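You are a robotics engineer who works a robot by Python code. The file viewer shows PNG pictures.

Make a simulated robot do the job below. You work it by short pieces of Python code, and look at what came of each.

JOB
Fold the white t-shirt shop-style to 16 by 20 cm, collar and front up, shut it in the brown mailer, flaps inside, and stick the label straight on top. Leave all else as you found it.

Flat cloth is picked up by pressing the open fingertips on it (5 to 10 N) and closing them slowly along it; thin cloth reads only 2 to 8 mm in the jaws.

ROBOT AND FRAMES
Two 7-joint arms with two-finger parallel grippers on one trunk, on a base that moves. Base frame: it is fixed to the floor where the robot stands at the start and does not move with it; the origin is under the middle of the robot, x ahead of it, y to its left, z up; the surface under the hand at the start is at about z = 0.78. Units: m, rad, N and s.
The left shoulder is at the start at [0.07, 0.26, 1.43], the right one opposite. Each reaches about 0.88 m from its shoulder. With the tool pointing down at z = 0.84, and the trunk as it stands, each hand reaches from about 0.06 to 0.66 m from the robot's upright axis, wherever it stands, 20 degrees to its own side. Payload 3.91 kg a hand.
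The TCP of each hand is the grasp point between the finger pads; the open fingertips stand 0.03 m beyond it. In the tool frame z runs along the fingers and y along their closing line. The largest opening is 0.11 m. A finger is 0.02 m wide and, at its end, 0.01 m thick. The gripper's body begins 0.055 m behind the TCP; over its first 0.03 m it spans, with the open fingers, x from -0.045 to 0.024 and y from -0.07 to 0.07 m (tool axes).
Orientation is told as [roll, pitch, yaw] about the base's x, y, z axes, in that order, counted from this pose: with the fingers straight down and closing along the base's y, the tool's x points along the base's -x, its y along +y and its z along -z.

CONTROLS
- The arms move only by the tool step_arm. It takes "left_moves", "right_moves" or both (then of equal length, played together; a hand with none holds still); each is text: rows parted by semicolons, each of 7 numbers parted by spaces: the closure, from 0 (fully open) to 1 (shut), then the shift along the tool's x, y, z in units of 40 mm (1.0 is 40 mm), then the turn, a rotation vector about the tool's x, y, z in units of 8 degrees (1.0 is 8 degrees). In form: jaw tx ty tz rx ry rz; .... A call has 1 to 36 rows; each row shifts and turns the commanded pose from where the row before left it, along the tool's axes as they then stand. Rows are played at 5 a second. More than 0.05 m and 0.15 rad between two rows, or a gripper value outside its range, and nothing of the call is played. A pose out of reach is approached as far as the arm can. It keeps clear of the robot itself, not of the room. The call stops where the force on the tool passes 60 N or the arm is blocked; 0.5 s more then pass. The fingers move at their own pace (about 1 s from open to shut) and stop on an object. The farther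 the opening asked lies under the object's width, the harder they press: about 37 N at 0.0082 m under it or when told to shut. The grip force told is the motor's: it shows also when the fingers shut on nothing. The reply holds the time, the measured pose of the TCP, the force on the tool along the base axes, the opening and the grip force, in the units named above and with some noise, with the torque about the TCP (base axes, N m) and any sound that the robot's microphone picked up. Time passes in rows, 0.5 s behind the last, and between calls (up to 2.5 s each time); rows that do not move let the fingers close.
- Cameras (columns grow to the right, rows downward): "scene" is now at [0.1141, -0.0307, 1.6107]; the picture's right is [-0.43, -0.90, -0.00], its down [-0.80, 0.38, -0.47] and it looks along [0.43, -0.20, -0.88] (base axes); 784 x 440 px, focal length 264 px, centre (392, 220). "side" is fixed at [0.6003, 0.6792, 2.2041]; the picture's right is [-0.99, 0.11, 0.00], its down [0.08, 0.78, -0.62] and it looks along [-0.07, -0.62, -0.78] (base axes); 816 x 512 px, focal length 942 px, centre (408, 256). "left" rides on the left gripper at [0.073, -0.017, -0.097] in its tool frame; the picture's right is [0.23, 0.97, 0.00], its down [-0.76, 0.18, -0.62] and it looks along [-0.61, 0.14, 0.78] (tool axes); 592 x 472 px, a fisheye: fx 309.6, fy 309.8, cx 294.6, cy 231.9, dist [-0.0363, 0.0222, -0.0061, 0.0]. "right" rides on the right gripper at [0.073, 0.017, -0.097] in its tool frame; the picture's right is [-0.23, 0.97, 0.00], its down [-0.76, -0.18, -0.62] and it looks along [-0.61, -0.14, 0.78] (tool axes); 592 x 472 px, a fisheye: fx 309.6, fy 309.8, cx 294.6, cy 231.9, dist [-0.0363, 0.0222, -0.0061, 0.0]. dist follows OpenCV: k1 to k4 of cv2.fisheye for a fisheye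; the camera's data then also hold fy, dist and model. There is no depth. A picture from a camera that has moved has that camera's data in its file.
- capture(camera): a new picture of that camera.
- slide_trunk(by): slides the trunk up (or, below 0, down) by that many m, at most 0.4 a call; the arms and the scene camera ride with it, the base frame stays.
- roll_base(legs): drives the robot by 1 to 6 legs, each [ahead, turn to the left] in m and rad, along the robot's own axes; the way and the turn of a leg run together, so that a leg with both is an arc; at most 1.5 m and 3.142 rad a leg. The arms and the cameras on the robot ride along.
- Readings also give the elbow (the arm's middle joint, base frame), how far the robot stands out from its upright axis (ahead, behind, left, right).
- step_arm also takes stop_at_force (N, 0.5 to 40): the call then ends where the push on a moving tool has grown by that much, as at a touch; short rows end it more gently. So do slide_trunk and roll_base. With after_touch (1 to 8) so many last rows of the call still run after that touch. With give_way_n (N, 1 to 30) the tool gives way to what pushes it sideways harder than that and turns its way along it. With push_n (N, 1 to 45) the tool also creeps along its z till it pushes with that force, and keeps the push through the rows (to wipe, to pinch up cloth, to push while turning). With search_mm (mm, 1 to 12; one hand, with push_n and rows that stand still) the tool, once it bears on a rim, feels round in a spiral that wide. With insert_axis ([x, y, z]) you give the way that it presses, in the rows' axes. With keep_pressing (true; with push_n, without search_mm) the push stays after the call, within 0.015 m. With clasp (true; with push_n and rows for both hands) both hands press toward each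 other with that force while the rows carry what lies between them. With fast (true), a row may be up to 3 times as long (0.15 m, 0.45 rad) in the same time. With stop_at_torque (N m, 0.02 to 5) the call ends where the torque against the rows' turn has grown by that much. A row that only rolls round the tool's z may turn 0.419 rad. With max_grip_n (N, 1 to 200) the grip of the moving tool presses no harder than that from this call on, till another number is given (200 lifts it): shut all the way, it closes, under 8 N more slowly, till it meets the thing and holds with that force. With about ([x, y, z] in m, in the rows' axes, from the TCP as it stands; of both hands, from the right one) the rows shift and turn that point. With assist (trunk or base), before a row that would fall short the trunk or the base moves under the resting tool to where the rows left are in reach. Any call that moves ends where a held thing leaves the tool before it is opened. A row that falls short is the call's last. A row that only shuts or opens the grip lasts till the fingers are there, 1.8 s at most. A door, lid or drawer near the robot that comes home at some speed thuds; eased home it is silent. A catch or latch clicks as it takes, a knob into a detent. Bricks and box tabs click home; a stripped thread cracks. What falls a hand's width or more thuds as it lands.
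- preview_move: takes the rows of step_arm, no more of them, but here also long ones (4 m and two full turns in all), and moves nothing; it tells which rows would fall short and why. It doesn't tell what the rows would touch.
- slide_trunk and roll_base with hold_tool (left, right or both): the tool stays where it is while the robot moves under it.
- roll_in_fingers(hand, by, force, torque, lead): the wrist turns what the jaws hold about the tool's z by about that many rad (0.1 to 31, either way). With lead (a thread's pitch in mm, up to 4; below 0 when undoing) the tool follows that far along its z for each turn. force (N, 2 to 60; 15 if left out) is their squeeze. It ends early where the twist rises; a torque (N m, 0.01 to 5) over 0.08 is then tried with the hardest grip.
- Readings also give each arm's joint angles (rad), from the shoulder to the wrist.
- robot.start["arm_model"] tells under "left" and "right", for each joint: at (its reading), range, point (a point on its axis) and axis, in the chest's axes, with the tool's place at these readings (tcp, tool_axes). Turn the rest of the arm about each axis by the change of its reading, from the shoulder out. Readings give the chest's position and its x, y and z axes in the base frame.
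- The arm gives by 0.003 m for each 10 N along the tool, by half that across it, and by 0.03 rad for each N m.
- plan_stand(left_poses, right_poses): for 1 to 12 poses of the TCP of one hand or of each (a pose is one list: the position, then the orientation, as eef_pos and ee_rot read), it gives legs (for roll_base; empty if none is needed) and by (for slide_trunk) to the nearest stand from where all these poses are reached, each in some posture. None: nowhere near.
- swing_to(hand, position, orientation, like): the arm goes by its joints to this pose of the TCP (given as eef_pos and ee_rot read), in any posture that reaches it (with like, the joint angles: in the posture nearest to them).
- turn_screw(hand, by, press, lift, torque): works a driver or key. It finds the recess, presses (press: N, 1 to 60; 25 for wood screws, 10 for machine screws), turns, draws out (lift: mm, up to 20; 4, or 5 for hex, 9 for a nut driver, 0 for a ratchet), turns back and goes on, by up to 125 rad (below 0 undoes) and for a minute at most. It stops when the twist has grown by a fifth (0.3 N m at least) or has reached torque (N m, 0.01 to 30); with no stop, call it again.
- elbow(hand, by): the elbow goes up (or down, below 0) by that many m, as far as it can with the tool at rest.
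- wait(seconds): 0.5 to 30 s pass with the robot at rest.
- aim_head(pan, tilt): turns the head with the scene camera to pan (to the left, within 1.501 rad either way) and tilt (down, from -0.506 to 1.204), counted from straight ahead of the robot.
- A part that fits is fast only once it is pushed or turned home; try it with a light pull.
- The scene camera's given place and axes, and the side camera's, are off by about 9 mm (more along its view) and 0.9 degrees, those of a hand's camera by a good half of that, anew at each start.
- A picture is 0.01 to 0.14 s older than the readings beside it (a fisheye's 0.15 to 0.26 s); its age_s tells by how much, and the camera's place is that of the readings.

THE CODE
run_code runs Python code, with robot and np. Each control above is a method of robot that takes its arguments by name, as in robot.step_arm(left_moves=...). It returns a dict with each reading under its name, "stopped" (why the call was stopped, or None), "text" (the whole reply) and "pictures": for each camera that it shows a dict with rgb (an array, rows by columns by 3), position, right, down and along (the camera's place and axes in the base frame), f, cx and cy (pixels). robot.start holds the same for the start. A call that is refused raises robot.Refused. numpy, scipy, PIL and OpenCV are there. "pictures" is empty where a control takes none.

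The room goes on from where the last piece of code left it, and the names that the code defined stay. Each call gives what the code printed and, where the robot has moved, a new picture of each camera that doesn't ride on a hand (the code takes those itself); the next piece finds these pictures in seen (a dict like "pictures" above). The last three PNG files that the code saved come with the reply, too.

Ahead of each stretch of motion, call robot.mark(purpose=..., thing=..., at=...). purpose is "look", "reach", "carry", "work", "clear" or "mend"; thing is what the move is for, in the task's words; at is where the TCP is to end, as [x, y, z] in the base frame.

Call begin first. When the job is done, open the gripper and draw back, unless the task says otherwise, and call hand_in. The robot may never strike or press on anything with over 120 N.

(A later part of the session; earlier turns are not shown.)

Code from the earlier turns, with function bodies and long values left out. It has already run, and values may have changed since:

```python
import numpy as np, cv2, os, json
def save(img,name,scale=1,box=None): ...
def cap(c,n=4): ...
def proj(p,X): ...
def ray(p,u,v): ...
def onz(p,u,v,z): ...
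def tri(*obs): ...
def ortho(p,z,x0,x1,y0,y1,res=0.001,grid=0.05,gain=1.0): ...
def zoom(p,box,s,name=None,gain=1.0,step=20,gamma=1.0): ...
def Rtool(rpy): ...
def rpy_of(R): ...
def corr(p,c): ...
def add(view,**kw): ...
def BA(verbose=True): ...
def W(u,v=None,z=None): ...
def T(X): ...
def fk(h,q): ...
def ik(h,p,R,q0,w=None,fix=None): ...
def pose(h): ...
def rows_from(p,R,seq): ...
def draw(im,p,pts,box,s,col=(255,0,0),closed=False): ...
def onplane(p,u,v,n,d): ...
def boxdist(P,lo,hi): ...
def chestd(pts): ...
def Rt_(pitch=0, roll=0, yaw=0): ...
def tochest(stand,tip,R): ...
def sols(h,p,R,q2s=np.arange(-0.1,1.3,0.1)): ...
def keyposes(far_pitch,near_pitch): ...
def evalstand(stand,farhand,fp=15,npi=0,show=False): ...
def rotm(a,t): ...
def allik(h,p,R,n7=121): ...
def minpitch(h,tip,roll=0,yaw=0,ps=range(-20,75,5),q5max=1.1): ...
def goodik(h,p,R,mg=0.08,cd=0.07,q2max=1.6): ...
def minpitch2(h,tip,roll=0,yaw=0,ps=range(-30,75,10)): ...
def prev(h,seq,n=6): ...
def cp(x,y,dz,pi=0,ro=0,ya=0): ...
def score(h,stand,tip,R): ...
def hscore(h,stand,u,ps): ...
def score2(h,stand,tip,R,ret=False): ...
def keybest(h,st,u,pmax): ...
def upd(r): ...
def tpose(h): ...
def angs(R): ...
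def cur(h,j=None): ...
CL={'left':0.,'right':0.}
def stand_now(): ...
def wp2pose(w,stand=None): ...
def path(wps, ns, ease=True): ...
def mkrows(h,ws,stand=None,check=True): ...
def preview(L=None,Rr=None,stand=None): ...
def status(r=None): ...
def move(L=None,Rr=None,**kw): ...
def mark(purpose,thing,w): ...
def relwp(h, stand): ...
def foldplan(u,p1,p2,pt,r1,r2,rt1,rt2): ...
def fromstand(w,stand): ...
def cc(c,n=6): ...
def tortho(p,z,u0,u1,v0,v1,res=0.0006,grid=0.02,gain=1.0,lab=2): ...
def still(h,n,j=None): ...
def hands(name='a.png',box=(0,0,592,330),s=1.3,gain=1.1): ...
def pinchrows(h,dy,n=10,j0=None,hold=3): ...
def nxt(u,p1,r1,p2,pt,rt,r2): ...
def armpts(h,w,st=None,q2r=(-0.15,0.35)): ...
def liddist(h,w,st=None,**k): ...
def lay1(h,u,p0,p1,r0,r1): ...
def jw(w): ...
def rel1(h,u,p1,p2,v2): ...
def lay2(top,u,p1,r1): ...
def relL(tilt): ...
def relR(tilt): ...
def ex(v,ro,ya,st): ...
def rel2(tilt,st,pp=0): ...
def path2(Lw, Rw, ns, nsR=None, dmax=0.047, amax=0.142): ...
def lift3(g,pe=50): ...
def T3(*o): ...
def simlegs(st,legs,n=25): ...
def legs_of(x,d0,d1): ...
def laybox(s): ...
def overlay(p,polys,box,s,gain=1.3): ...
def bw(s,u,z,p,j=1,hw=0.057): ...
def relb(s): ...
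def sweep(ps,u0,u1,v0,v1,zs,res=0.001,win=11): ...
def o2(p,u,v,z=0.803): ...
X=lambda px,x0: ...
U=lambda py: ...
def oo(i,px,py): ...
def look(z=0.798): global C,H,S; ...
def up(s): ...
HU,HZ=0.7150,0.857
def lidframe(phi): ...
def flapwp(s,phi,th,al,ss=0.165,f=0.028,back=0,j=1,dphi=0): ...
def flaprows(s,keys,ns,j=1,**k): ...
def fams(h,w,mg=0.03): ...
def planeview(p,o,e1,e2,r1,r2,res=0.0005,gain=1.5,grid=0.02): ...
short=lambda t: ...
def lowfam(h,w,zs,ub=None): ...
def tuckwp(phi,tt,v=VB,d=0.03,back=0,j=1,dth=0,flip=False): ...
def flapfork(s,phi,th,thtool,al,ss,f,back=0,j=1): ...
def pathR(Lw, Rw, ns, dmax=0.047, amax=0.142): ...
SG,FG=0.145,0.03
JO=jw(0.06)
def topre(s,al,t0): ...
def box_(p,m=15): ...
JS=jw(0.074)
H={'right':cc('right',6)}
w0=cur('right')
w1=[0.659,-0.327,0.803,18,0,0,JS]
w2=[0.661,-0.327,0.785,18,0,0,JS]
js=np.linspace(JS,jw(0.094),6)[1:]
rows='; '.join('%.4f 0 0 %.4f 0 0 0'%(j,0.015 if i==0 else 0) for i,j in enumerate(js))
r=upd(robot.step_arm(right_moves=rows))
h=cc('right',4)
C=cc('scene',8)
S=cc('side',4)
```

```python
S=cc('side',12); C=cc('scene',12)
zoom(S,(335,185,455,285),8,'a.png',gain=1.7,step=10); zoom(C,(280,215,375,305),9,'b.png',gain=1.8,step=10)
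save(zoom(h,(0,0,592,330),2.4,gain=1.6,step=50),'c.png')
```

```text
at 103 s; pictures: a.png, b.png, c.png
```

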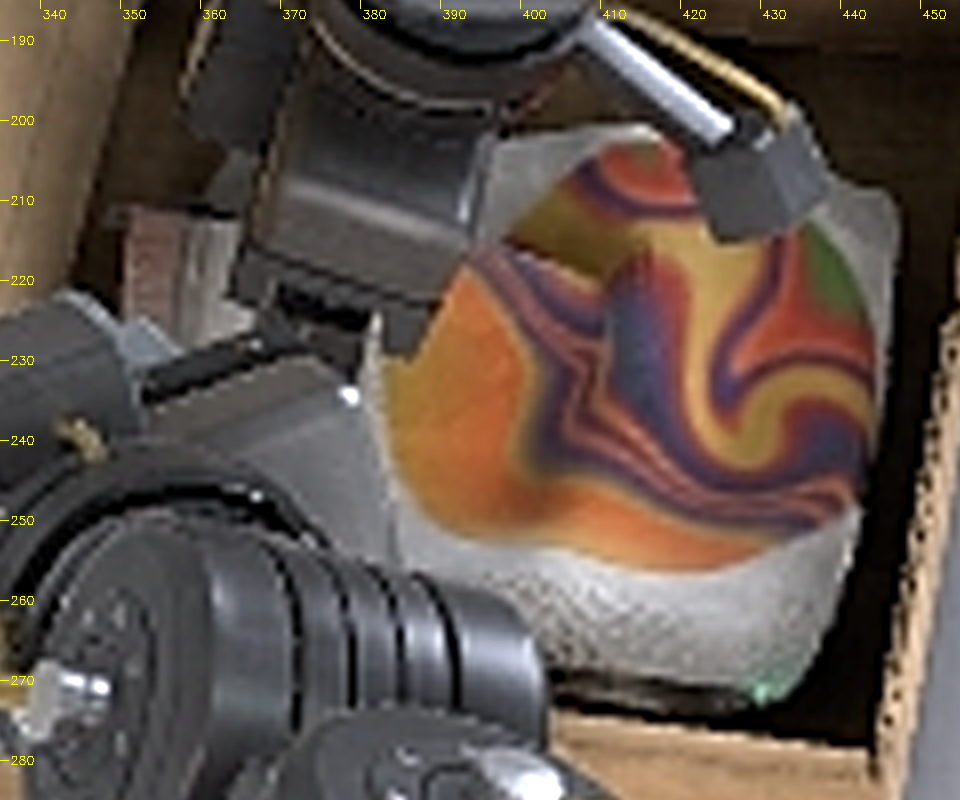

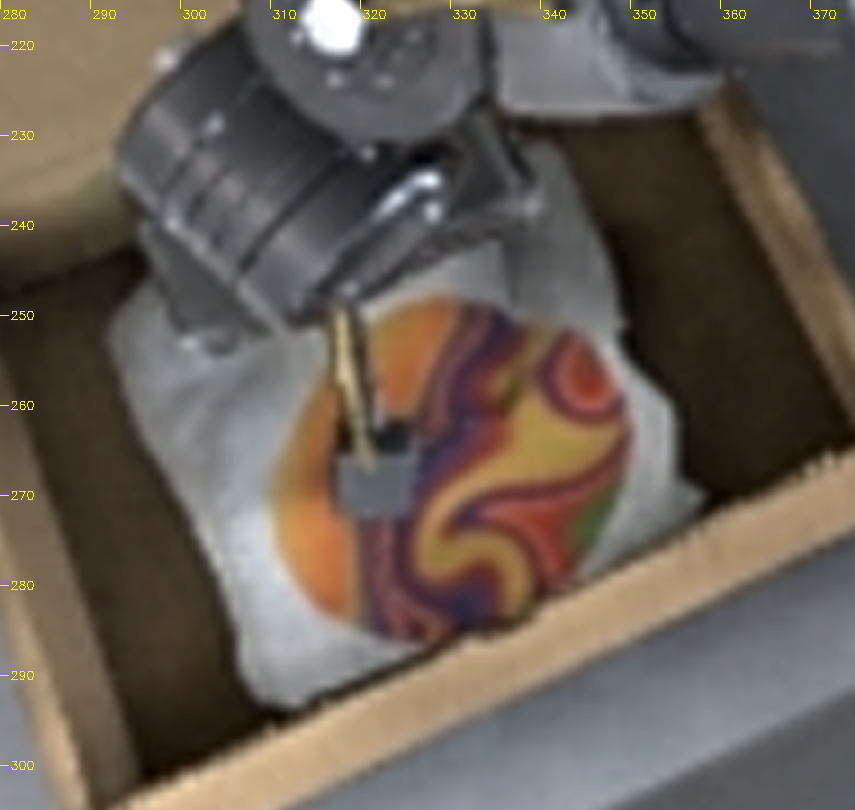

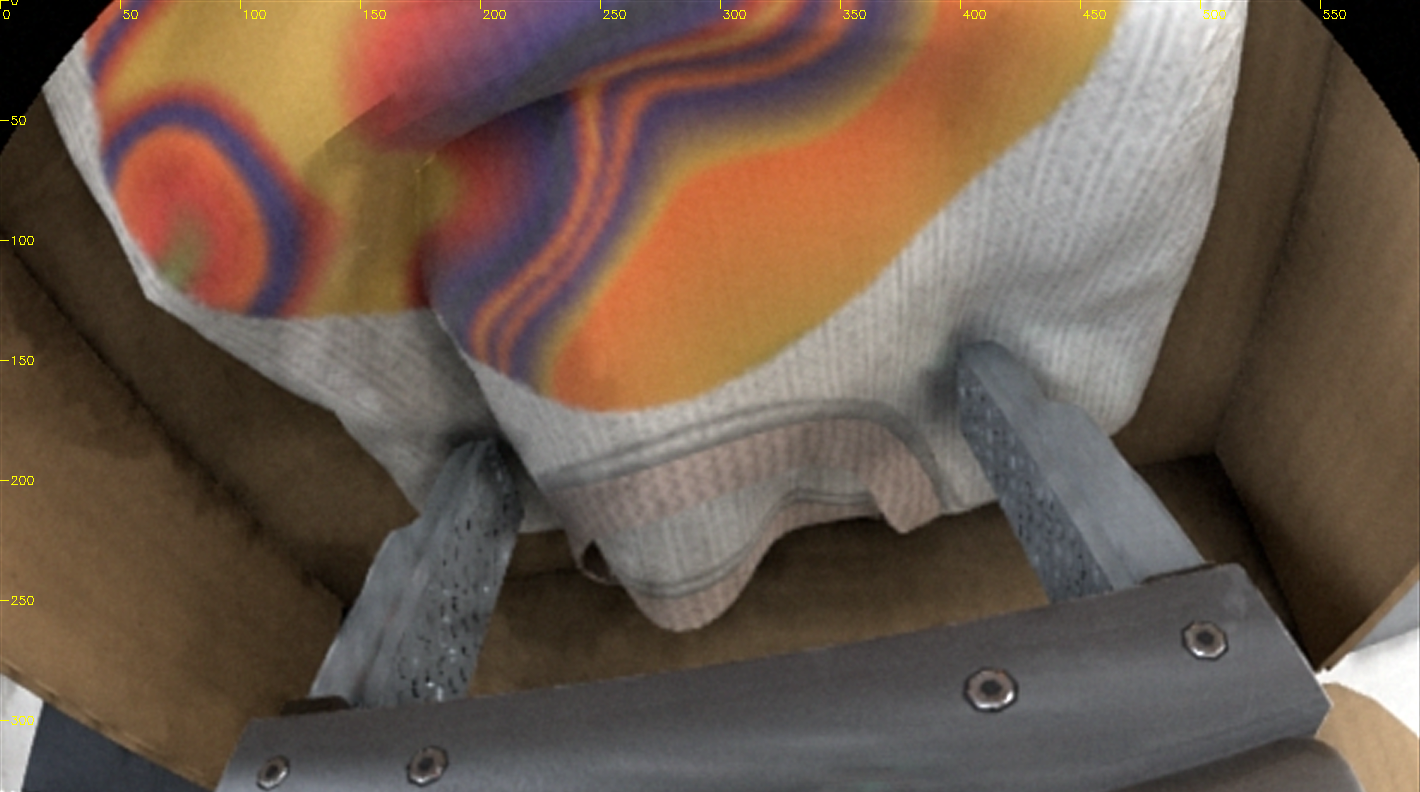

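```python
print('peak',T3((h,283,262),(S,350.5,211.5)))
print('Lsh',T3((h,471,176),(C,292,252)))
print('notch',T3((h,139,171),(C,349,252)))
print('Rsh',T(onz(C,342,231,0.79)), T(onz(C,347,240,0.79)),T(onz(C,355,260,0.80)),T(onz(C,358,270,0.80)))
print('L',T(onz(C,292,252,0.79)), T(onz(C,295,262,0.795)),T(onz(C,304,276,0.80)),T(onz(C,307,292,0.80)))
```

```text
peak (array([ 0.697, -0.348,  0.817]), array([0.0014, 0.0014]))
Lsh (array([ 0.678, -0.233,  0.793]), array([0.0021, 0.0021]))
notch (array([ 0.603, -0.391,  0.806]), array([0.0153, 0.0153]))
Rsh [ 0.67587136 -0.40600486  0.79      ] [ 0.6369468  -0.40812291  0.79      ] [ 0.55588416 -0.40305215  0.8       ] [ 0.5212122  -0.39813591  0.8       ]
L [ 0.67864064 -0.23097377  0.79      ] [ 0.63863954 -0.22992179  0.795     ] [ 0.57973369 -0.24143941  0.8       ] [ 0.52843649 -0.23362448  0.8       ]
at 103 s; pictures: none, as the robot has not moved
```

```python
J1=jw(0.086); w0=cur('right')
wa=np.r_[w0[:6],jw(0.090)]; wb=np.r_[w0[:6],J1]; wa[2]-=0.0004; wb[2]-=0.0004
pre=flapfork(-1,0,0,35,60,SG,FG+0.004,0.06,JO)
Rw=[wb,[0.654,-0.327,0.825,18,0,0,J1],[0.628,-0.37,0.91,20,10,12,J1],[0.635,-0.495,1.0,27,42,52,JO],pre]
_,Rr=pathR(None,Rw,[2,3,5,3]); Rr=np.r_[[wa,wb,wb],Rr]
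print(len(Rr),short(preview(None,Rr)))
mark('mend','white t-shirt',wb); r=move(None,Rr[:3]); 
mark('reach','brown mailer',pre); r=move(None,Rr[3:])
S=cc('side',10); C=cc('scene',10)
save(np.hstack([tortho(p,0.80,0.48,0.73,-0.45,-0.20,res=0.0004,gain=1.6) for p in(C,S)]),'a.png'); hands('b.png',gain=1.5)
```

```text
17 every row is in reach
left [ 0.6852 -0.1172  1.0295] [ 29.8 -54.6 -70.7] w 0.059 g 0.1 F [-0.5  0.1 -0.1] q [ 0.21  0.43  0.09  1.72 -1.28 -0.3   0.57] el [0.32 0.09 1.1 ]
right [ 0.6602 -0.3269  0.794 ] [18.3  0.2 -0.1] w 0.0851 g 0.4 F [-0.1  0.1  2.2] q [ 0.74 -0.03 -1.4   0.92 -0.69 -0.89  1.94] el [ 0.46 -0.55  1.16]
{'left_mean force': [-0.54, 0.21, -0.05], 'right_mean force': [-0.1, 0.25, 2.16], "right joints allow a turn about the tool's z of": [2.269, -5.934]}
t 104.1
left [ 0.6855 -0.1174  1.0294] [ 29.8 -54.5 -70.6] w 0.059 g 0.0 F [-0.6  0.3 -0.2] q [ 0.21  0.43  0.09  1.72 -1.28 -0.3   0.57] el [0.32 0.09 1.1 ]
right [ 0.6872 -0.5334  1.0323] [29.5 54.3 70.4] w 0.059 g 0.1 F [-0.4  0.7 -0.5] q [ 0.57  0.91 -0.96  1.78 -0.47 -0.04  0.91] el [ 0.35 -0.87  1.23]
{"right joints allow a turn about the tool's z of": [2.269, -4.014]}
t 107.3
at 107 s; pictures: scene, side, a.png, b.png
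```

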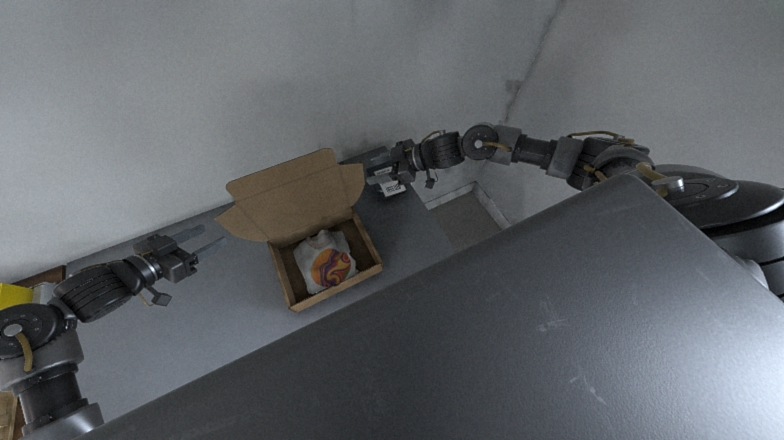

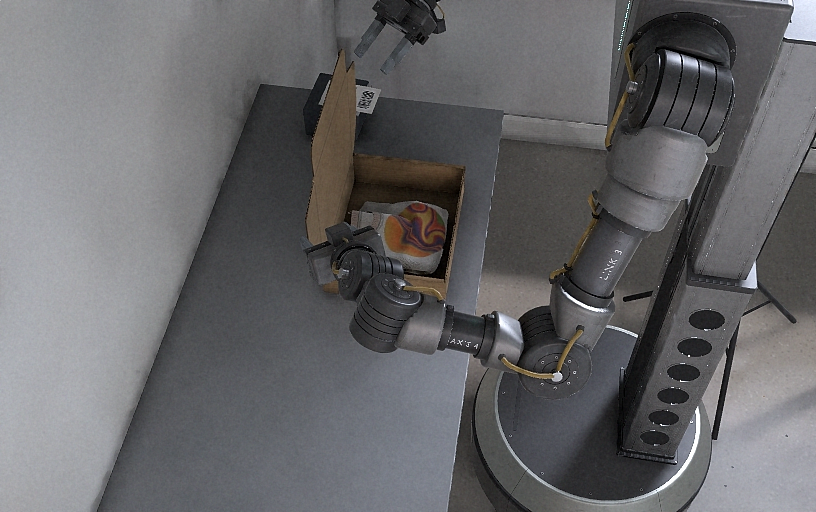

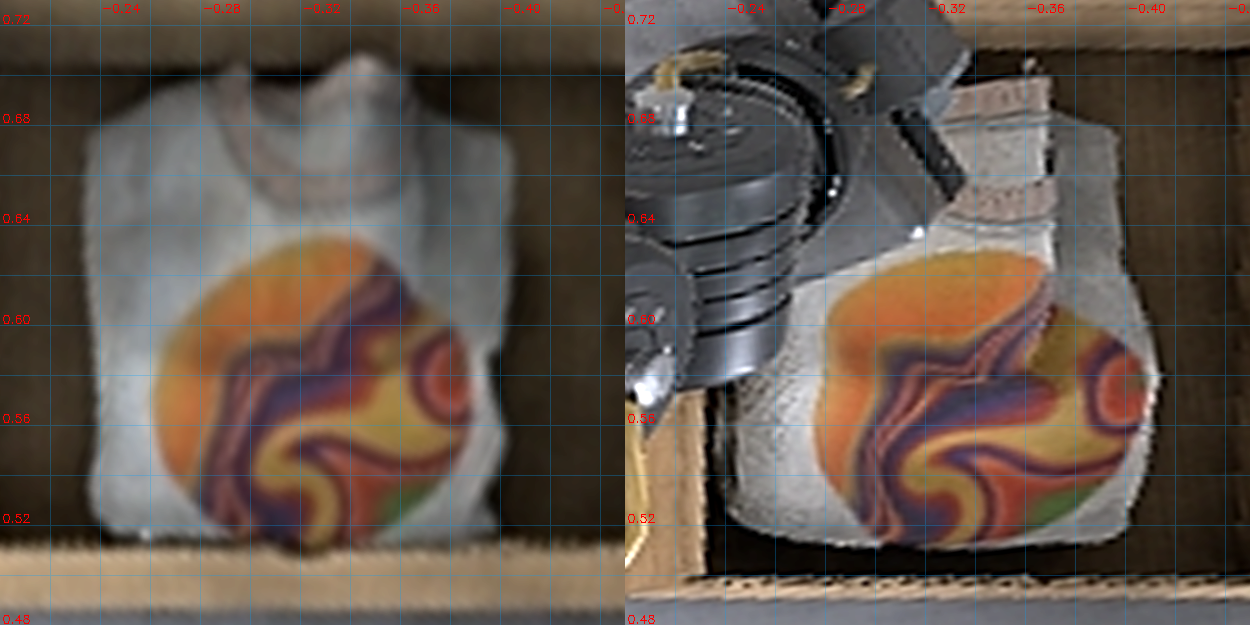

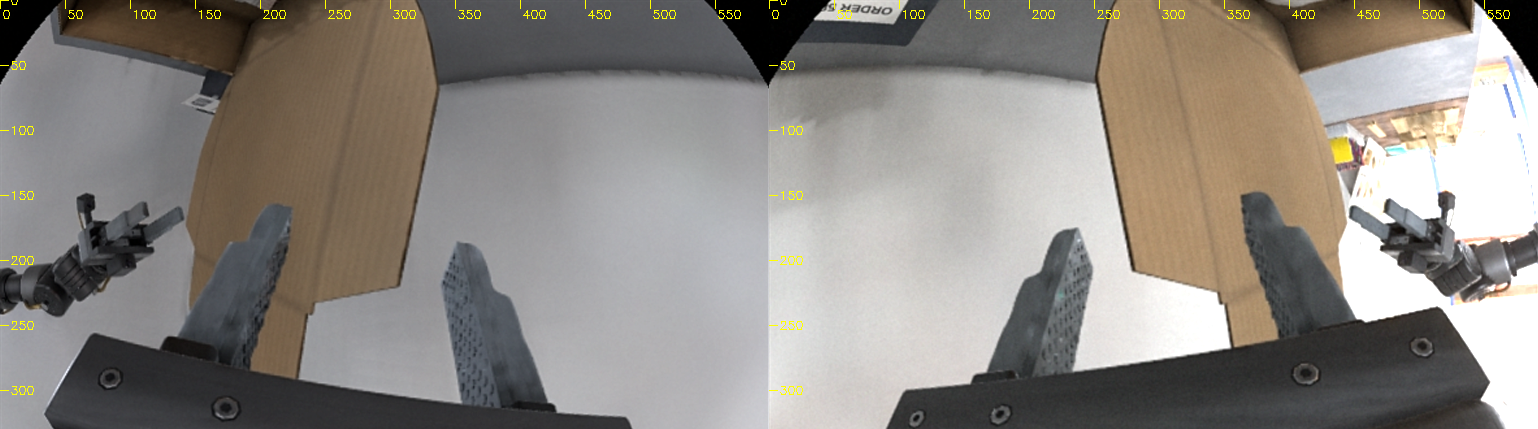

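```python
def handpts(h,w):
    R=Rt_(*w[3:6]); tcp=np.array(w[:3])-0.03*R[:,2]; sg=-1 if h=='left' else 1
    op=(1-w[6])*0.11/2
    g=lambda xs,ys,zs:np.array([[x,y,z] for x in xs for y in ys for z in zs])
    fing=g((-0.01,0.01),(-op-0.01,-op,op,op+0.01),np.linspace(-0.055,0.03,9))
    body=g(np.linspace(-0.045,0.024,5),np.linspace(-0.07,0.07,8),(-0.055,-0.07,-0.085))
    wr=np.array([[0.045*np.cos(a),0.045*np.sin(a),z] for a in np.linspace(0,2*np.pi,12,endpoint=False) for z in(-0.1,-0.13,-0.16,-0.2)])
    c=np.array([0.073,sg*0.017,-0.097]); rt=np.array([-sg*0.23,0.97,0]); dn=np.array([-0.76,-sg*0.18,-0.62]); al=np.array([-0.61,-sg*0.14,0.78])
    cam=np.array([c+a*rt+b*dn+d*al for a in(-0.021,0,0.021) for b in(-0.021,0,0.021) for d in(0,-0.025)])
    return {k:tcp+P@R.T for k,P in(('fing',fing),('body',body),('wrist',wr),('cam',cam))}
def boxdist(P):
    lo=np.array([0.492,-0.469,0.70]); hi=np.array([0.717,-0.1815,0.856])
    d=np.maximum(lo-P,P-hi); return np.where((d>0).any(1),np.linalg.norm(np.maximum(d,0),axis=1),d.max(1)).min()
for al in(60,45,30):
  for phi,th in((0,35),(10,70),(18,97),(28,97),(38,97),(45,97),(50,97)):
    w=flapwp(1,phi,th,al,SG,FG); hp=handpts('left',w)
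    print(al,phi,th,np.round(w[:6],3),{k:round(boxdist(P),3) for k,P in hp.items()})
im=cc('side',6); o=im['rgb'].copy()
for h in('left','right'):
    for k,P in handpts(h,cur(h)).items():
        for p in P:
            uv=proj(C,W(*p)); 
C=cc('scene',8); z=zoom(C,(100,110,500,330),4,gain=1.6,step=50)
for h in('left','right'):
    for k,P in handpts(h,cur(h)).items():
        for p in P:
            uv=proj(C,W(*p)); cv2.circle(z,(int((uv[0]-100)*4),int((uv[1]-110)*4)),1,(255,0,0) if k=='cam' else (0,255,0),-1)
save(z,'a.png')
```

```text
60 0 35 [  0.698  -0.167   1.002  29.784 -54.823 -70.705] {'fing': np.float64(0.138), 'body': np.float64(0.174), 'wrist': np.float64(0.209), 'cam': np.float64(0.168)}
60 10 70 [  0.662  -0.181   0.995  62.655 -40.153 -47.161] {'fing': np.float64(0.129), 'body': np.float64(0.142), 'wrist': np.float64(0.149), 'cam': np.float64(0.091)}
60 18 97 [ 0.642 -0.195  0.986 76.412 26.693 29.559] {'fing': np.float64(0.12), 'body': np.float64(0.123), 'wrist': np.float64(0.113), 'cam': np.float64(0.051)}
60 28 97 [ 0.621 -0.195  0.971 83.561 70.232 73.63 ] {'fing': np.float64(0.104), 'body': np.float64(0.093), 'wrist': np.float64(0.075), 'cam': np.float64(0.014)}
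60 38 97 [  0.602  -0.195   0.953  80.124 142.023 145.95 ] {'fing': np.float64(0.075), 'body': np.float64(0.056), 'wrist': np.float64(0.037), 'cam': np.float64(-0.011)}
60 45 97 [  0.591  -0.195   0.938  74.021 157.456 161.758] {'fing': np.float64(0.05), 'body': np.float64(0.029), 'wrist': np.float64(0.015), 'cam': np.float64(-0.015)}
60 50 97 [  0.585  -0.195   0.927  69.316 162.614 167.186] {'fing': np.float64(0.032), 'body': np.float64(0.012), 'wrist': np.float64(0.013), 'cam': np.float64(-0.018)}
45 0 35 [  0.698  -0.167   1.002  23.927 -39.323 -63.659] {'fing': np.float64(0.14), 'body': np.float64(0.193), 'wrist': np.float64(0.233), 'cam': np.float64(0.198)}
45 10 70 [  0.662  -0.181   0.995  51.001 -22.6   -32.359] {'fing': np.float64(0.13), 'body': np.float64(0.165), 'wrist': np.float64(0.183), 'cam': np.float64(0.134)}
45 18 97 [ 0.642 -0.195  0.986 62.374 10.71  14.475] {'fing': np.float64(0.12), 'body': np.float64(0.146), 'wrist': np.float64(0.149), 'cam': np.float64(0.095)}
45 28 97 [ 0.621 -0.195  0.971 72.111 16.292 20.505] {'fing': np.float64(0.105), 'body': np.float64(0.116), 'wrist': np.float64(0.111), 'cam': np.float64(0.059)}
45 38 97 [ 0.602 -0.195  0.953 81.262 34.558 39.208] {'fing': np.float64(0.086), 'body': np.float64(0.082), 'wrist': np.float64(0.073), 'cam': np.float64(0.023)}
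45 45 97 [ 0.591 -0.195  0.938 85.052 87.524 92.476] {'fing': np.float64(0.072), 'body': np.float64(0.057), 'wrist': np.float64(0.048), 'cam': np.float64(0.011)}
45 50 97 [  0.585  -0.195   0.927  83.124 133.966 139.134] {'fing': np.float64(0.053), 'body': np.float64(0.037), 'wrist': np.float64(0.036), 'cam': np.float64(0.01)}
30 0 35 [  0.698  -0.167   1.002  16.666 -25.311 -58.767] {'fing': np.float64(0.142), 'body': np.float64(0.209), 'wrist': np.float64(0.253), 'cam': np.float64(0.225)}
30 10 70 [  0.662  -0.181   0.995  37.813 -12.502 -25.236] {'fing': np.float64(0.132), 'body': np.float64(0.185), 'wrist': np.float64(0.214), 'cam': np.float64(0.171)}
30 18 97 [ 0.642 -0.195  0.986 47.697  5.194  9.916] {'fing': np.float64(0.122), 'body': np.float64(0.168), 'wrist': np.float64(0.183), 'cam': np.float64(0.137)}
30 28 97 [ 0.621 -0.195  0.971 57.646  6.538 11.6  ] {'fing': np.float64(0.106), 'body': np.float64(0.138), 'wrist': np.float64(0.146), 'cam': np.float64(0.098)}
30 38 97 [ 0.602 -0.195  0.953 67.555  9.184 14.568] {'fing': np.float64(0.087), 'body': np.float64(0.105), 'wrist': np.float64(0.108), 'cam': np.float64(0.061)}
30 45 97 [ 0.591 -0.195  0.938 74.427 13.119 18.723] {'fing': np.float64(0.072), 'body': np.float64(0.079), 'wrist': np.float64(0.082), 'cam': np.float64(0.041)}
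30 50 97 [ 0.585 -0.195  0.927 79.238 19.046 24.805] {'fing': np.float64(0.061), 'body': np.float64(0.061), 'wrist': np.float64(0.066), 'cam': np.float64(0.033)}
at 107 s; pictures: a.png
```

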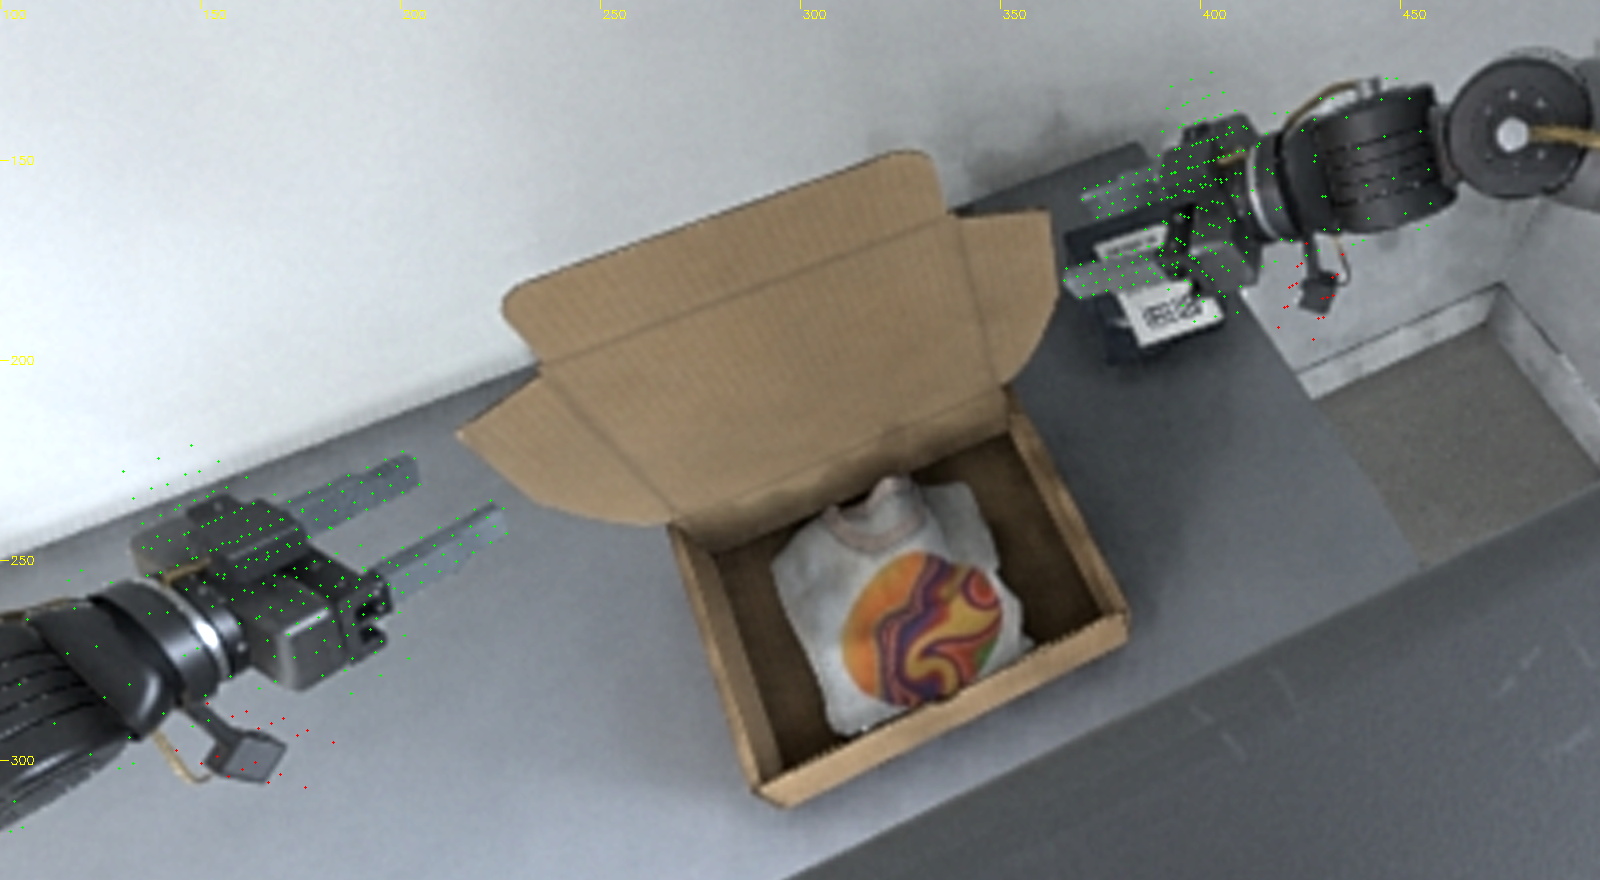

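```python
def handpts(h,w):
    R=Rt_(*w[3:6]); tcp=np.array(w[:3])-0.03*R[:,2]; sg=-1 if h=='left' else 1
    op=(1-w[6])*0.11/2
    g=lambda xs,ys,zs:np.array([[x,y,z] for x in xs for y in ys for z in zs])
    fing=g((-0.01,0.01),(-op-0.01,-op,op,op+0.01),np.linspace(-0.055,0.03,18))
    body=g(np.linspace(-0.045,0.024,8),np.linspace(-0.07,0.07,15),(-0.055,-0.07,-0.085))
    wr=np.array([[0.042*np.cos(a),0.042*np.sin(a),z] for a in np.linspace(0,2*np.pi,12,endpoint=False) for z in(-0.1,-0.13,-0.16,-0.2,-0.24)])
    c=np.array([0.073,sg*0.017,-0.097]); rt=np.array([-sg*0.23,0.97,0]); dn=np.array([-0.76,-sg*0.18,-0.62]); al=np.array([-0.61,-sg*0.14,0.78])
    cam=np.array([c+a*rt+b*dn+d*al for a in(-0.016,0,0.016) for b in(-0.016,0,0.016) for d in(0,-0.014,-0.028)])
    return {k:tcp+P@R.T for k,P in(('fing',fing),('body',body),('wrist',wr),('cam',cam))}
def tuckclear(P,phi):
    ec,ni=lidframe(phi); c=np.array([HU,0,HZ])+0.2185*ec; m=(P[:,1]<-0.192)&(P[:,1]>-0.457)
    Q=P[m]-c; return np.hypot(Q[:,0],Q[:,2]).min()-0.065 if m.any() else 1
for al,sg_,fg in((52,0.135,0.036),(48,0.135,0.038),(50,0.14,0.038),(45,0.13,0.04)):
  for phi in(30,35,38):
    w=flapwp(1,phi,94,al,sg_,fg); hp=handpts('left',w)
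    print(al,sg_,fg,phi,'box',{k:float(round(boxdist(P),3)) for k,P in hp.items()},'tuck',{k:float(round(tuckclear(P,phi),3)) for k,P in hp.items() if k in('fing','body')})
AL,SG,FG=48,0.135,0.038
def flapseq(s): return [cur('left' if s>0 else 'right'),flapfork(s,0,0,35,AL,SG,FG+0.002,0,JO),flapwp(s,1,35,AL,SG,FG,j=1),flapwp(s,6,66,AL,SG,FG),flapwp(s,14,95,AL,SG,FG),flapwp(s,25,95,AL,SG,FG),flapwp(s,35,94,AL,SG,FG)]
L,Rr=pathR(flapseq(1),flapseq(-1),[4,4,4,4,3,3]); print(len(L),short(preview(L,Rr)))
```

```text
52 0.135 0.036 30 box {'fing': 0.09, 'body': 0.087, 'wrist': 0.077, 'cam': 0.027} tuck {'fing': 0.012, 'body': 0.005}
52 0.135 0.036 35 box {'fing': 0.081, 'body': 0.071, 'wrist': 0.058, 'cam': 0.01} tuck {'fing': 0.012, 'body': 0.005}
52 0.135 0.036 38 box {'fing': 0.075, 'body': 0.061, 'wrist': 0.047, 'cam': 0.004} tuck {'fing': 0.012, 'body': 0.005}
48 0.135 0.038 30 box {'fing': 0.089, 'body': 0.093, 'wrist': 0.086, 'cam': 0.038} tuck {'fing': 0.012, 'body': 0.001}
48 0.135 0.038 35 box {'fing': 0.08, 'body': 0.076, 'wrist': 0.067, 'cam': 0.02} tuck {'fing': 0.012, 'body': 0.001}
48 0.135 0.038 38 box {'fing': 0.074, 'body': 0.065, 'wrist': 0.056, 'cam': 0.013} tuck {'fing': 0.012, 'body': 0.001}
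50 0.14 0.038 30 box {'fing': 0.093, 'body': 0.094, 'wrist': 0.086, 'cam': 0.037} tuck {'fing': 0.009, 'body': 0.005}
50 0.14 0.038 35 box {'fing': 0.084, 'body': 0.077, 'wrist': 0.067, 'cam': 0.02} tuck {'fing': 0.009, 'body': 0.005}
50 0.14 0.038 38 box {'fing': 0.078, 'body': 0.066, 'wrist': 0.056, 'cam': 0.013} tuck {'fing': 0.009, 'body': 0.005}
45 0.13 0.04 30 box {'fing': 0.084, 'body': 0.092, 'wrist': 0.088, 'cam': 0.04} tuck {'fing': 0.015, 'body': -0.002}
45 0.13 0.04 35 box {'fing': 0.074, 'body': 0.075, 'wrist': 0.069, 'cam': 0.023} tuck {'fing': 0.015, 'body': -0.002}
45 0.13 0.04 38 box {'fing': 0.069, 'body': 0.065, 'wrist': 0.058, 'cam': 0.016} tuck {'fing': 0.015, 'body': -0.002}
23 every row is in reach
at 107 s; pictures: scene, side
```

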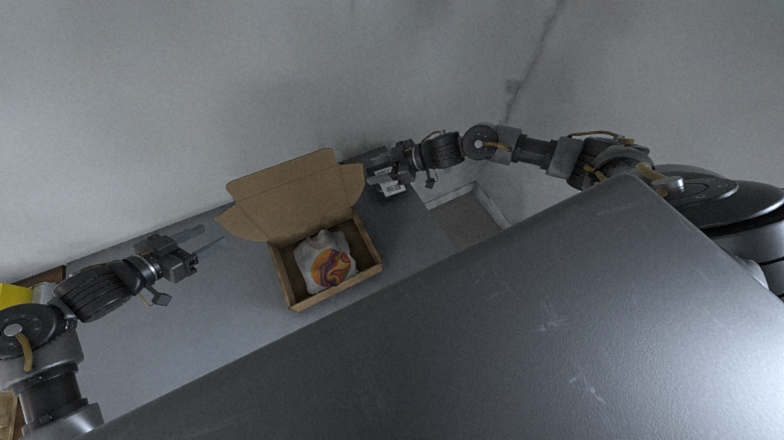

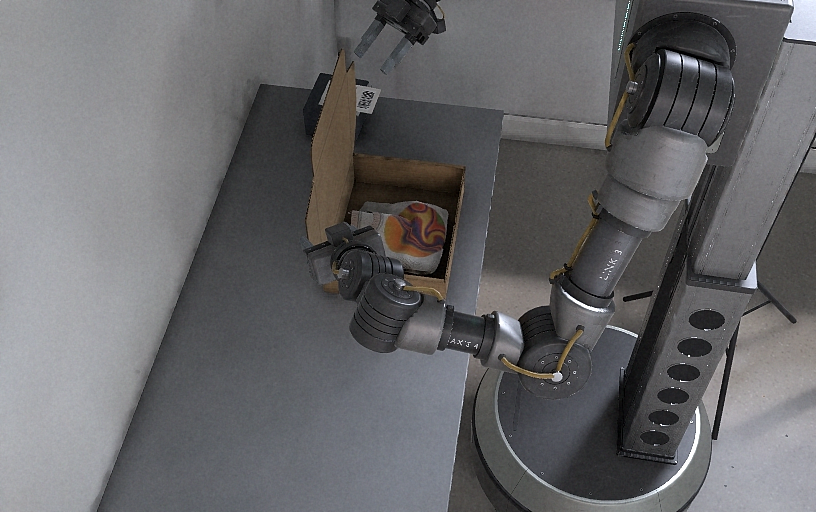

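```python
AL,SG,FG=51,0.14,0.039
def seq1(s): return [cur('left' if s>0 else 'right'),flapfork(s,0,0,35,AL,SG,FG+0.001,0,JO),flapfork(s,0,6,35,AL,SG,FG+0.001,0,jw(0.02)),flapwp(s,1,35,AL,SG,FG,j=1)]
L,Rr=pathR(seq1(1),seq1(-1),[4,2,3]); print(len(L),short(preview(L,Rr)))
L=np.r_[L,L[-1:]]; Rr=np.r_[Rr,Rr[-1:]]
mark('reach','brown mailer',L[-1]); r=move(L,Rr,max_grip_n=8)
hands('a.png',gain=1.4); S=cc('side',4); C=cc('scene',6)
save(np.hstack([zoom(C,(170,110,430,330),3,gain=1.6,step=50),zoom(S,(270,20,490,350),2,gain=1.3,step=50)]),'b.png')
```

```text
9 every row is in reach
left [ 0.6907 -0.1597  0.9973] [ 27.3 -45.7 -67. ] w 0.0354 g 0.1 F [-0.5  0.3 -0.1] q [ 0.26  0.41 -0.11  1.71 -1.2  -0.48  0.62] el [0.34 0.08 1.1 ]
right [ 0.69   -0.4878  0.9967] [27.1 45.9 67. ] w 0.0374 g 0.4 F [ 0.4 -0.1  0. ] q [ 0.64  0.78 -1.03  1.75 -0.56 -0.24  0.92] el [ 0.38 -0.84  1.21]
{"left joints allow a turn about the tool's z of": [3.84, -2.443], "right joints allow a turn about the tool's z of": [2.269, -4.189]}
t 109.8
at 111 s; pictures: scene, side, a.png, b.png
```

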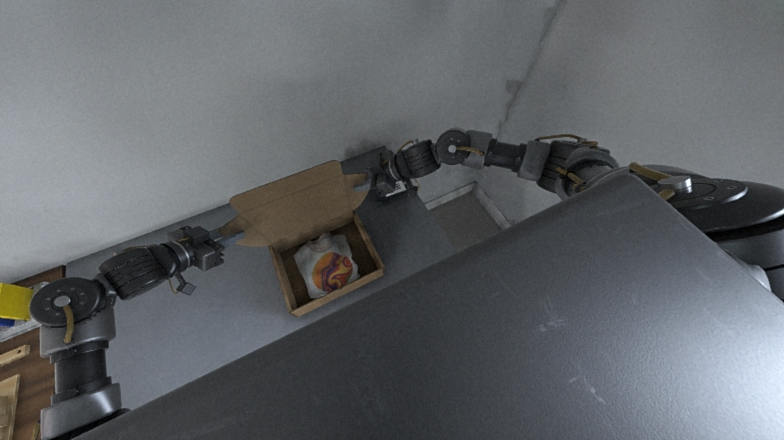

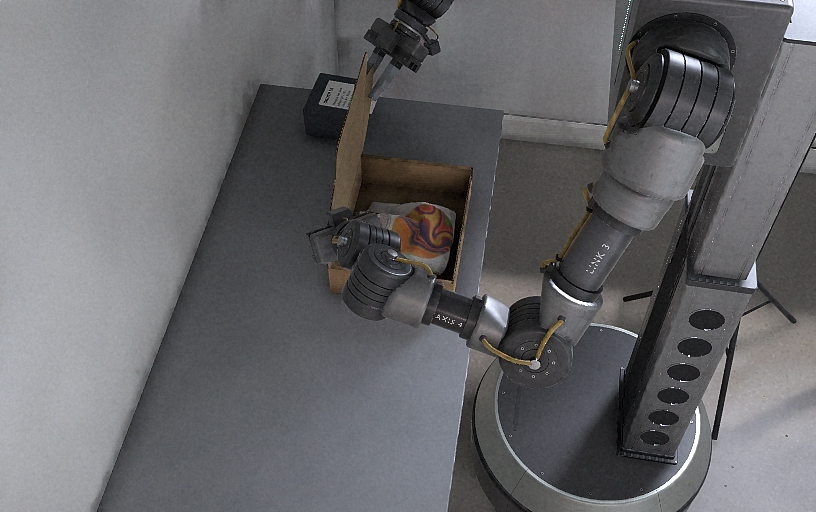

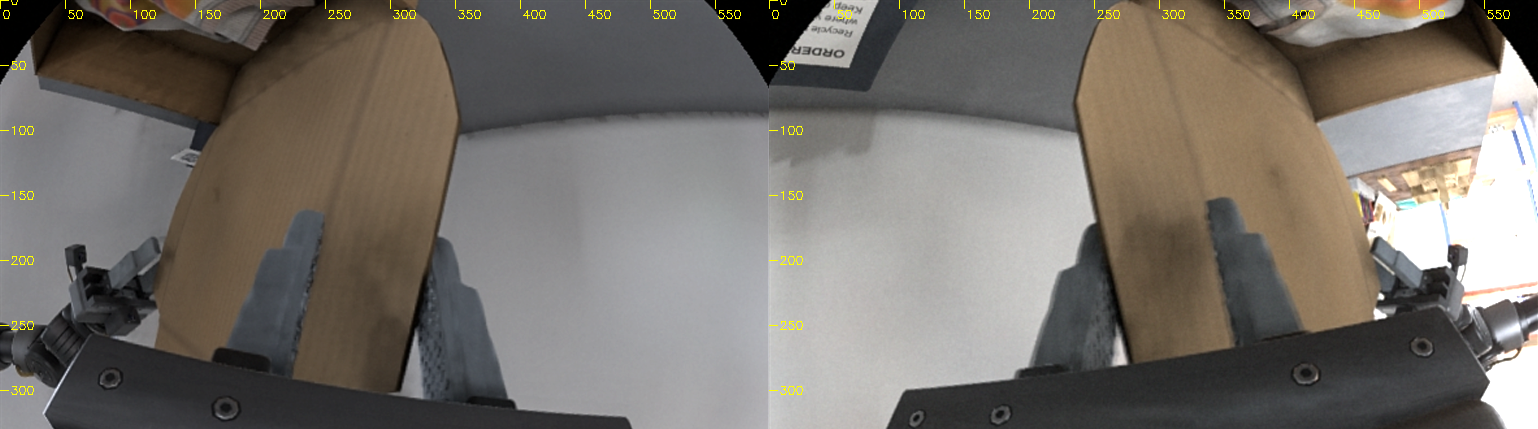

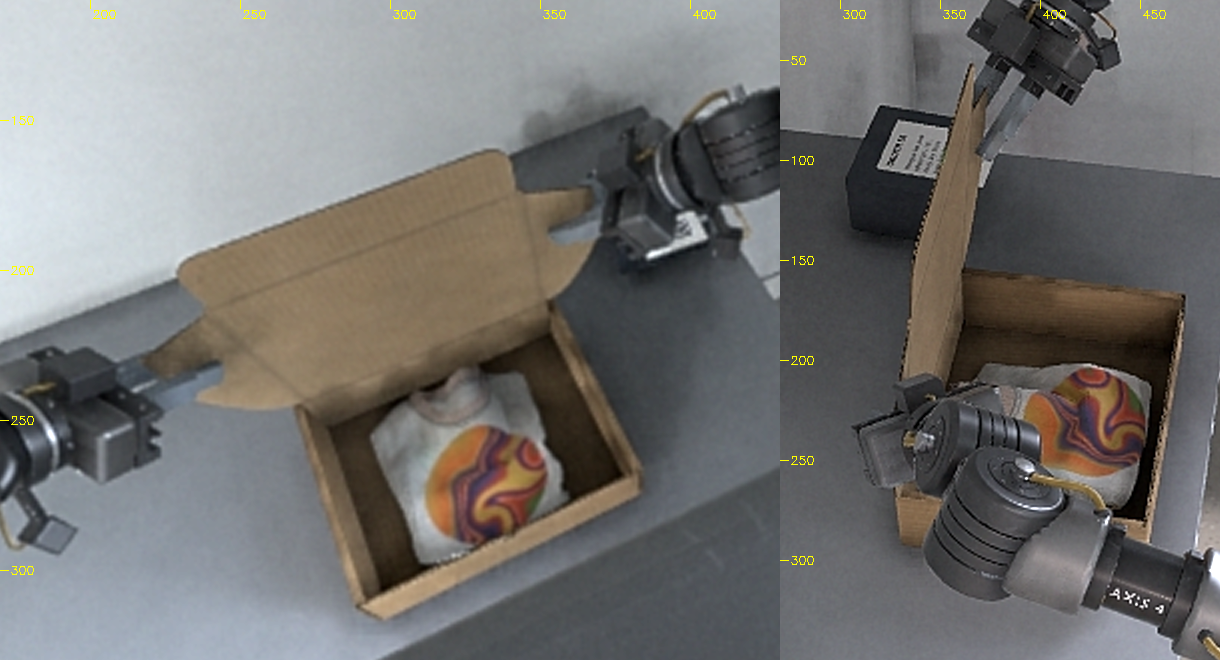

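```python
r=robot.capture(camera='scene'); print({k:r[k] for k in r if 'width' in k or 'grip' in k or 'force' in k or k=='time_s'}); print(r['text'][:600])
S=cc('side',10); C=cc('scene',12); H={c:cc(c,6) for c in('left','right')}
save(np.hstack([tortho(p,0.856,0.44,0.76,-0.50,-0.15,res=0.0005,gain=1.6) for p in(C,S)]),'a.png')
save(np.hstack([zoom(C,(210,140,400,325),5,gain=1.7,step=10),zoom(S,(300,30,485,310),925/280,gain=1.4,step=20)[:925]]),'b.png')
save(np.hstack([zoom(H[c],(0,0,592,330),1.4,gain=1.5,step=50) for c in('left','right')]),'c.png')
```

```text
{}
taken
at 111 s; pictures: a.png, b.png, c.png
```

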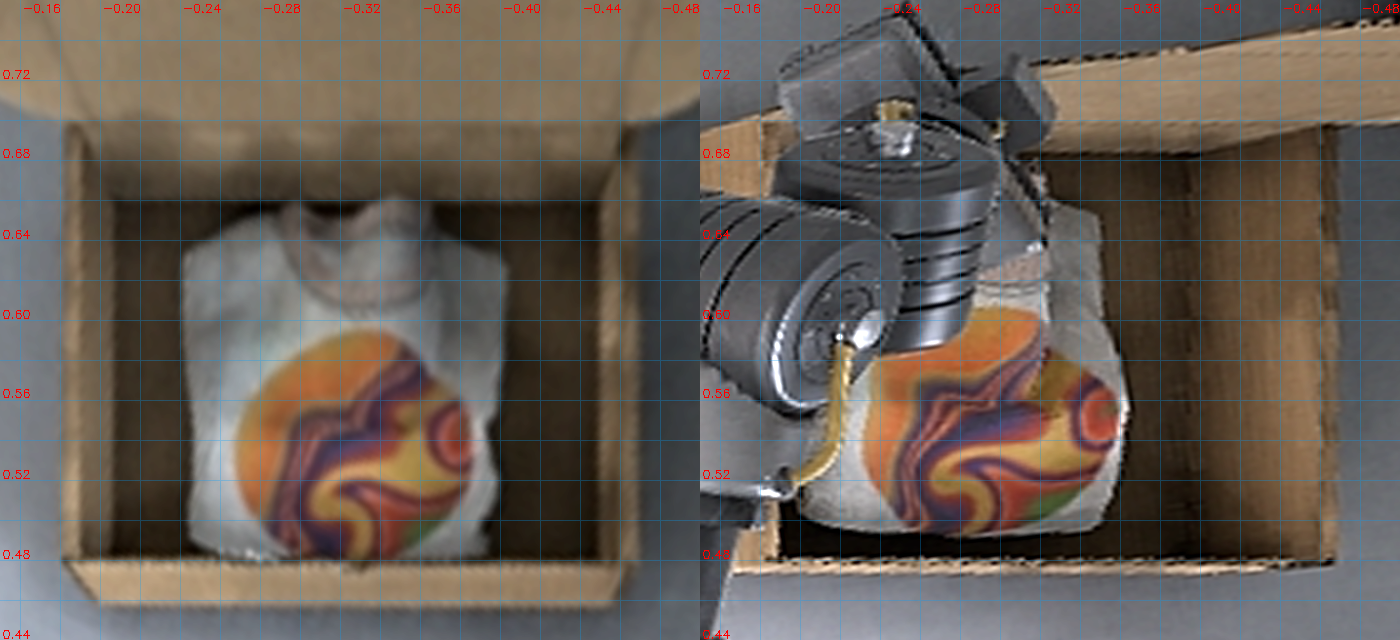

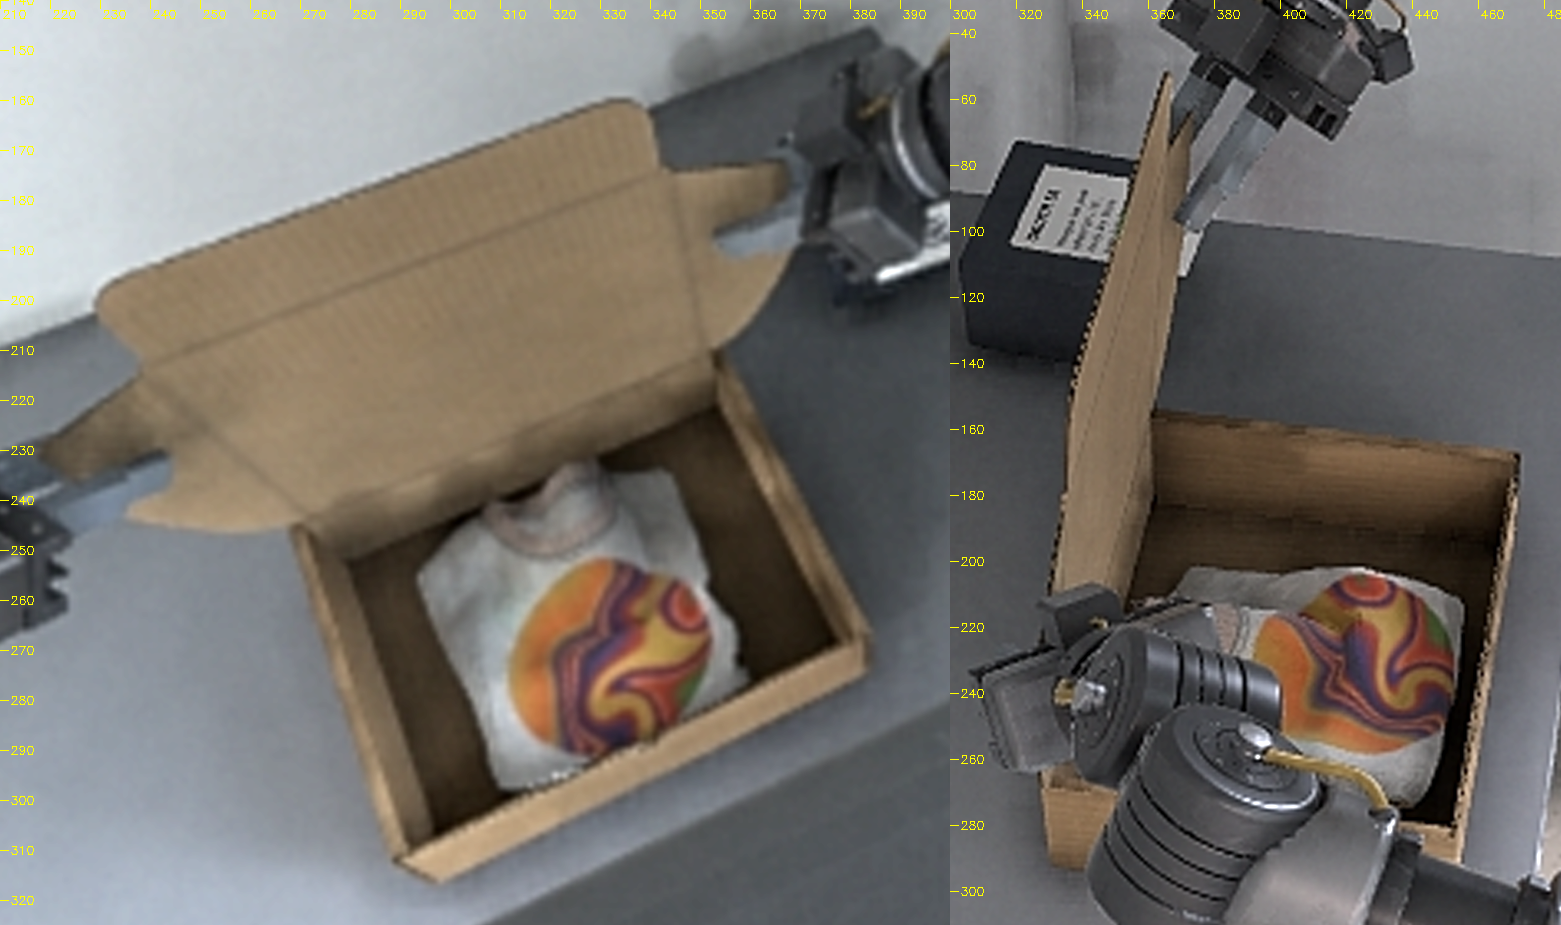

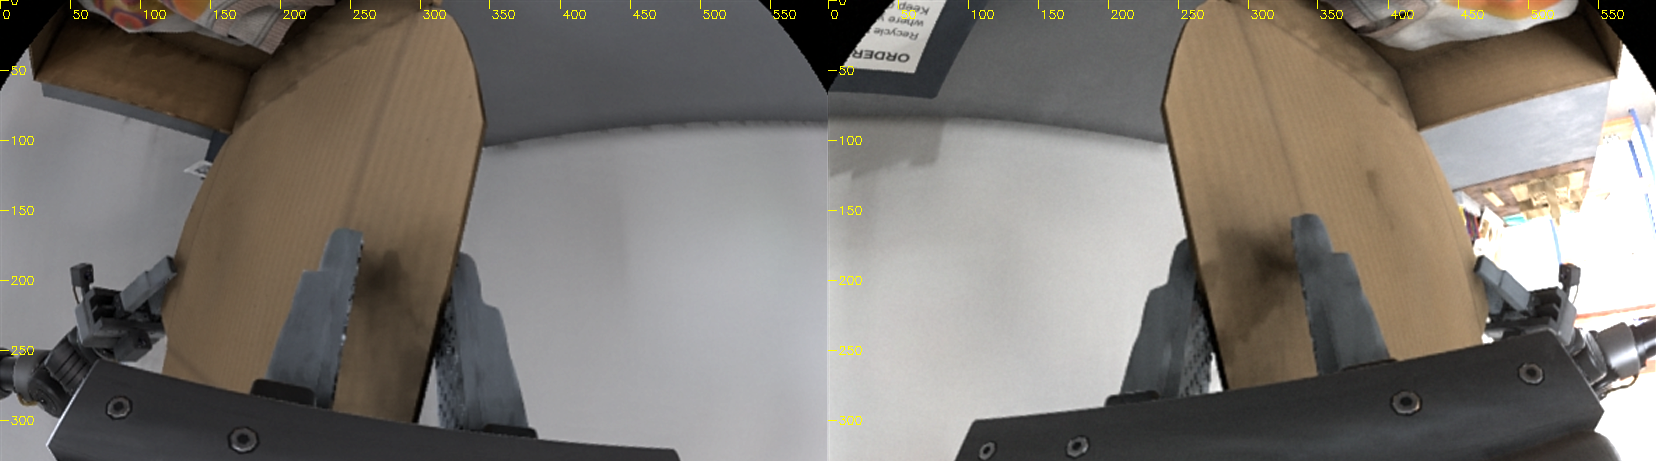

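```python
mark('work','brown mailer',cur('right'))
r=upd(robot.step_arm(left_moves=still('left',3,1),right_moves=still('right',3,1),max_grip_n=22)); status(r)
def lidlook():
    global S,C,H
    S=cc('side',8); C=cc('scene',10); H={c:cc(c,4) for c in('left','right')}
    save(np.hstack([tortho(p,0.856,0.44,0.76,-0.50,-0.15,res=0.0005,gain=1.6) for p in(C,S)]),'a.png')
    save(np.hstack([zoom(C,(210,140,400,325),5,gain=1.7,step=10),zoom(S,(300,30,485,310),925/280,gain=1.4,step=20)[:925]]),'b.png')
    save(np.hstack([zoom(H[c],(0,0,592,330),1.4,gain=1.5,step=50) for c in('left','right')]),'c.png')
lidlook(); print({k:r[k] for k in r if 'torque' in k})
```

```text
left [ 0.6893 -0.164   0.9969] [ 26.5 -46.2 -67.8] w 0.0023 g 36.6 F [-1.  -8.6  1.7] q [ 0.27  0.41 -0.12  1.7  -1.21 -0.47  0.61] el [0.34 0.08 1.1 ]
right [ 0.6894 -0.4837  0.9965] [26.3 46.6 68. ] w 0.0026 g 22.6 F [-0.1  9.3 -0.1] q [ 0.64  0.77 -1.03  1.74 -0.57 -0.22  0.91] el [ 0.39 -0.83  1.21]
{'left_mean force': [-1.92, -3.57, 0.84], 'right_mean force': [1.07, 4.44, 0.12], "left joints allow a turn about the tool's z of": [3.84, -2.443], "right joints allow a turn about the tool's z of": [2.269, -4.189]}
t 112.2
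{'left_torque': [0.1, 0.01, -0.43], 'right_torque': [-0.07, -0.15, 0.35]}
at 112 s; pictures: scene, side, a.png, b.png, c.png
```

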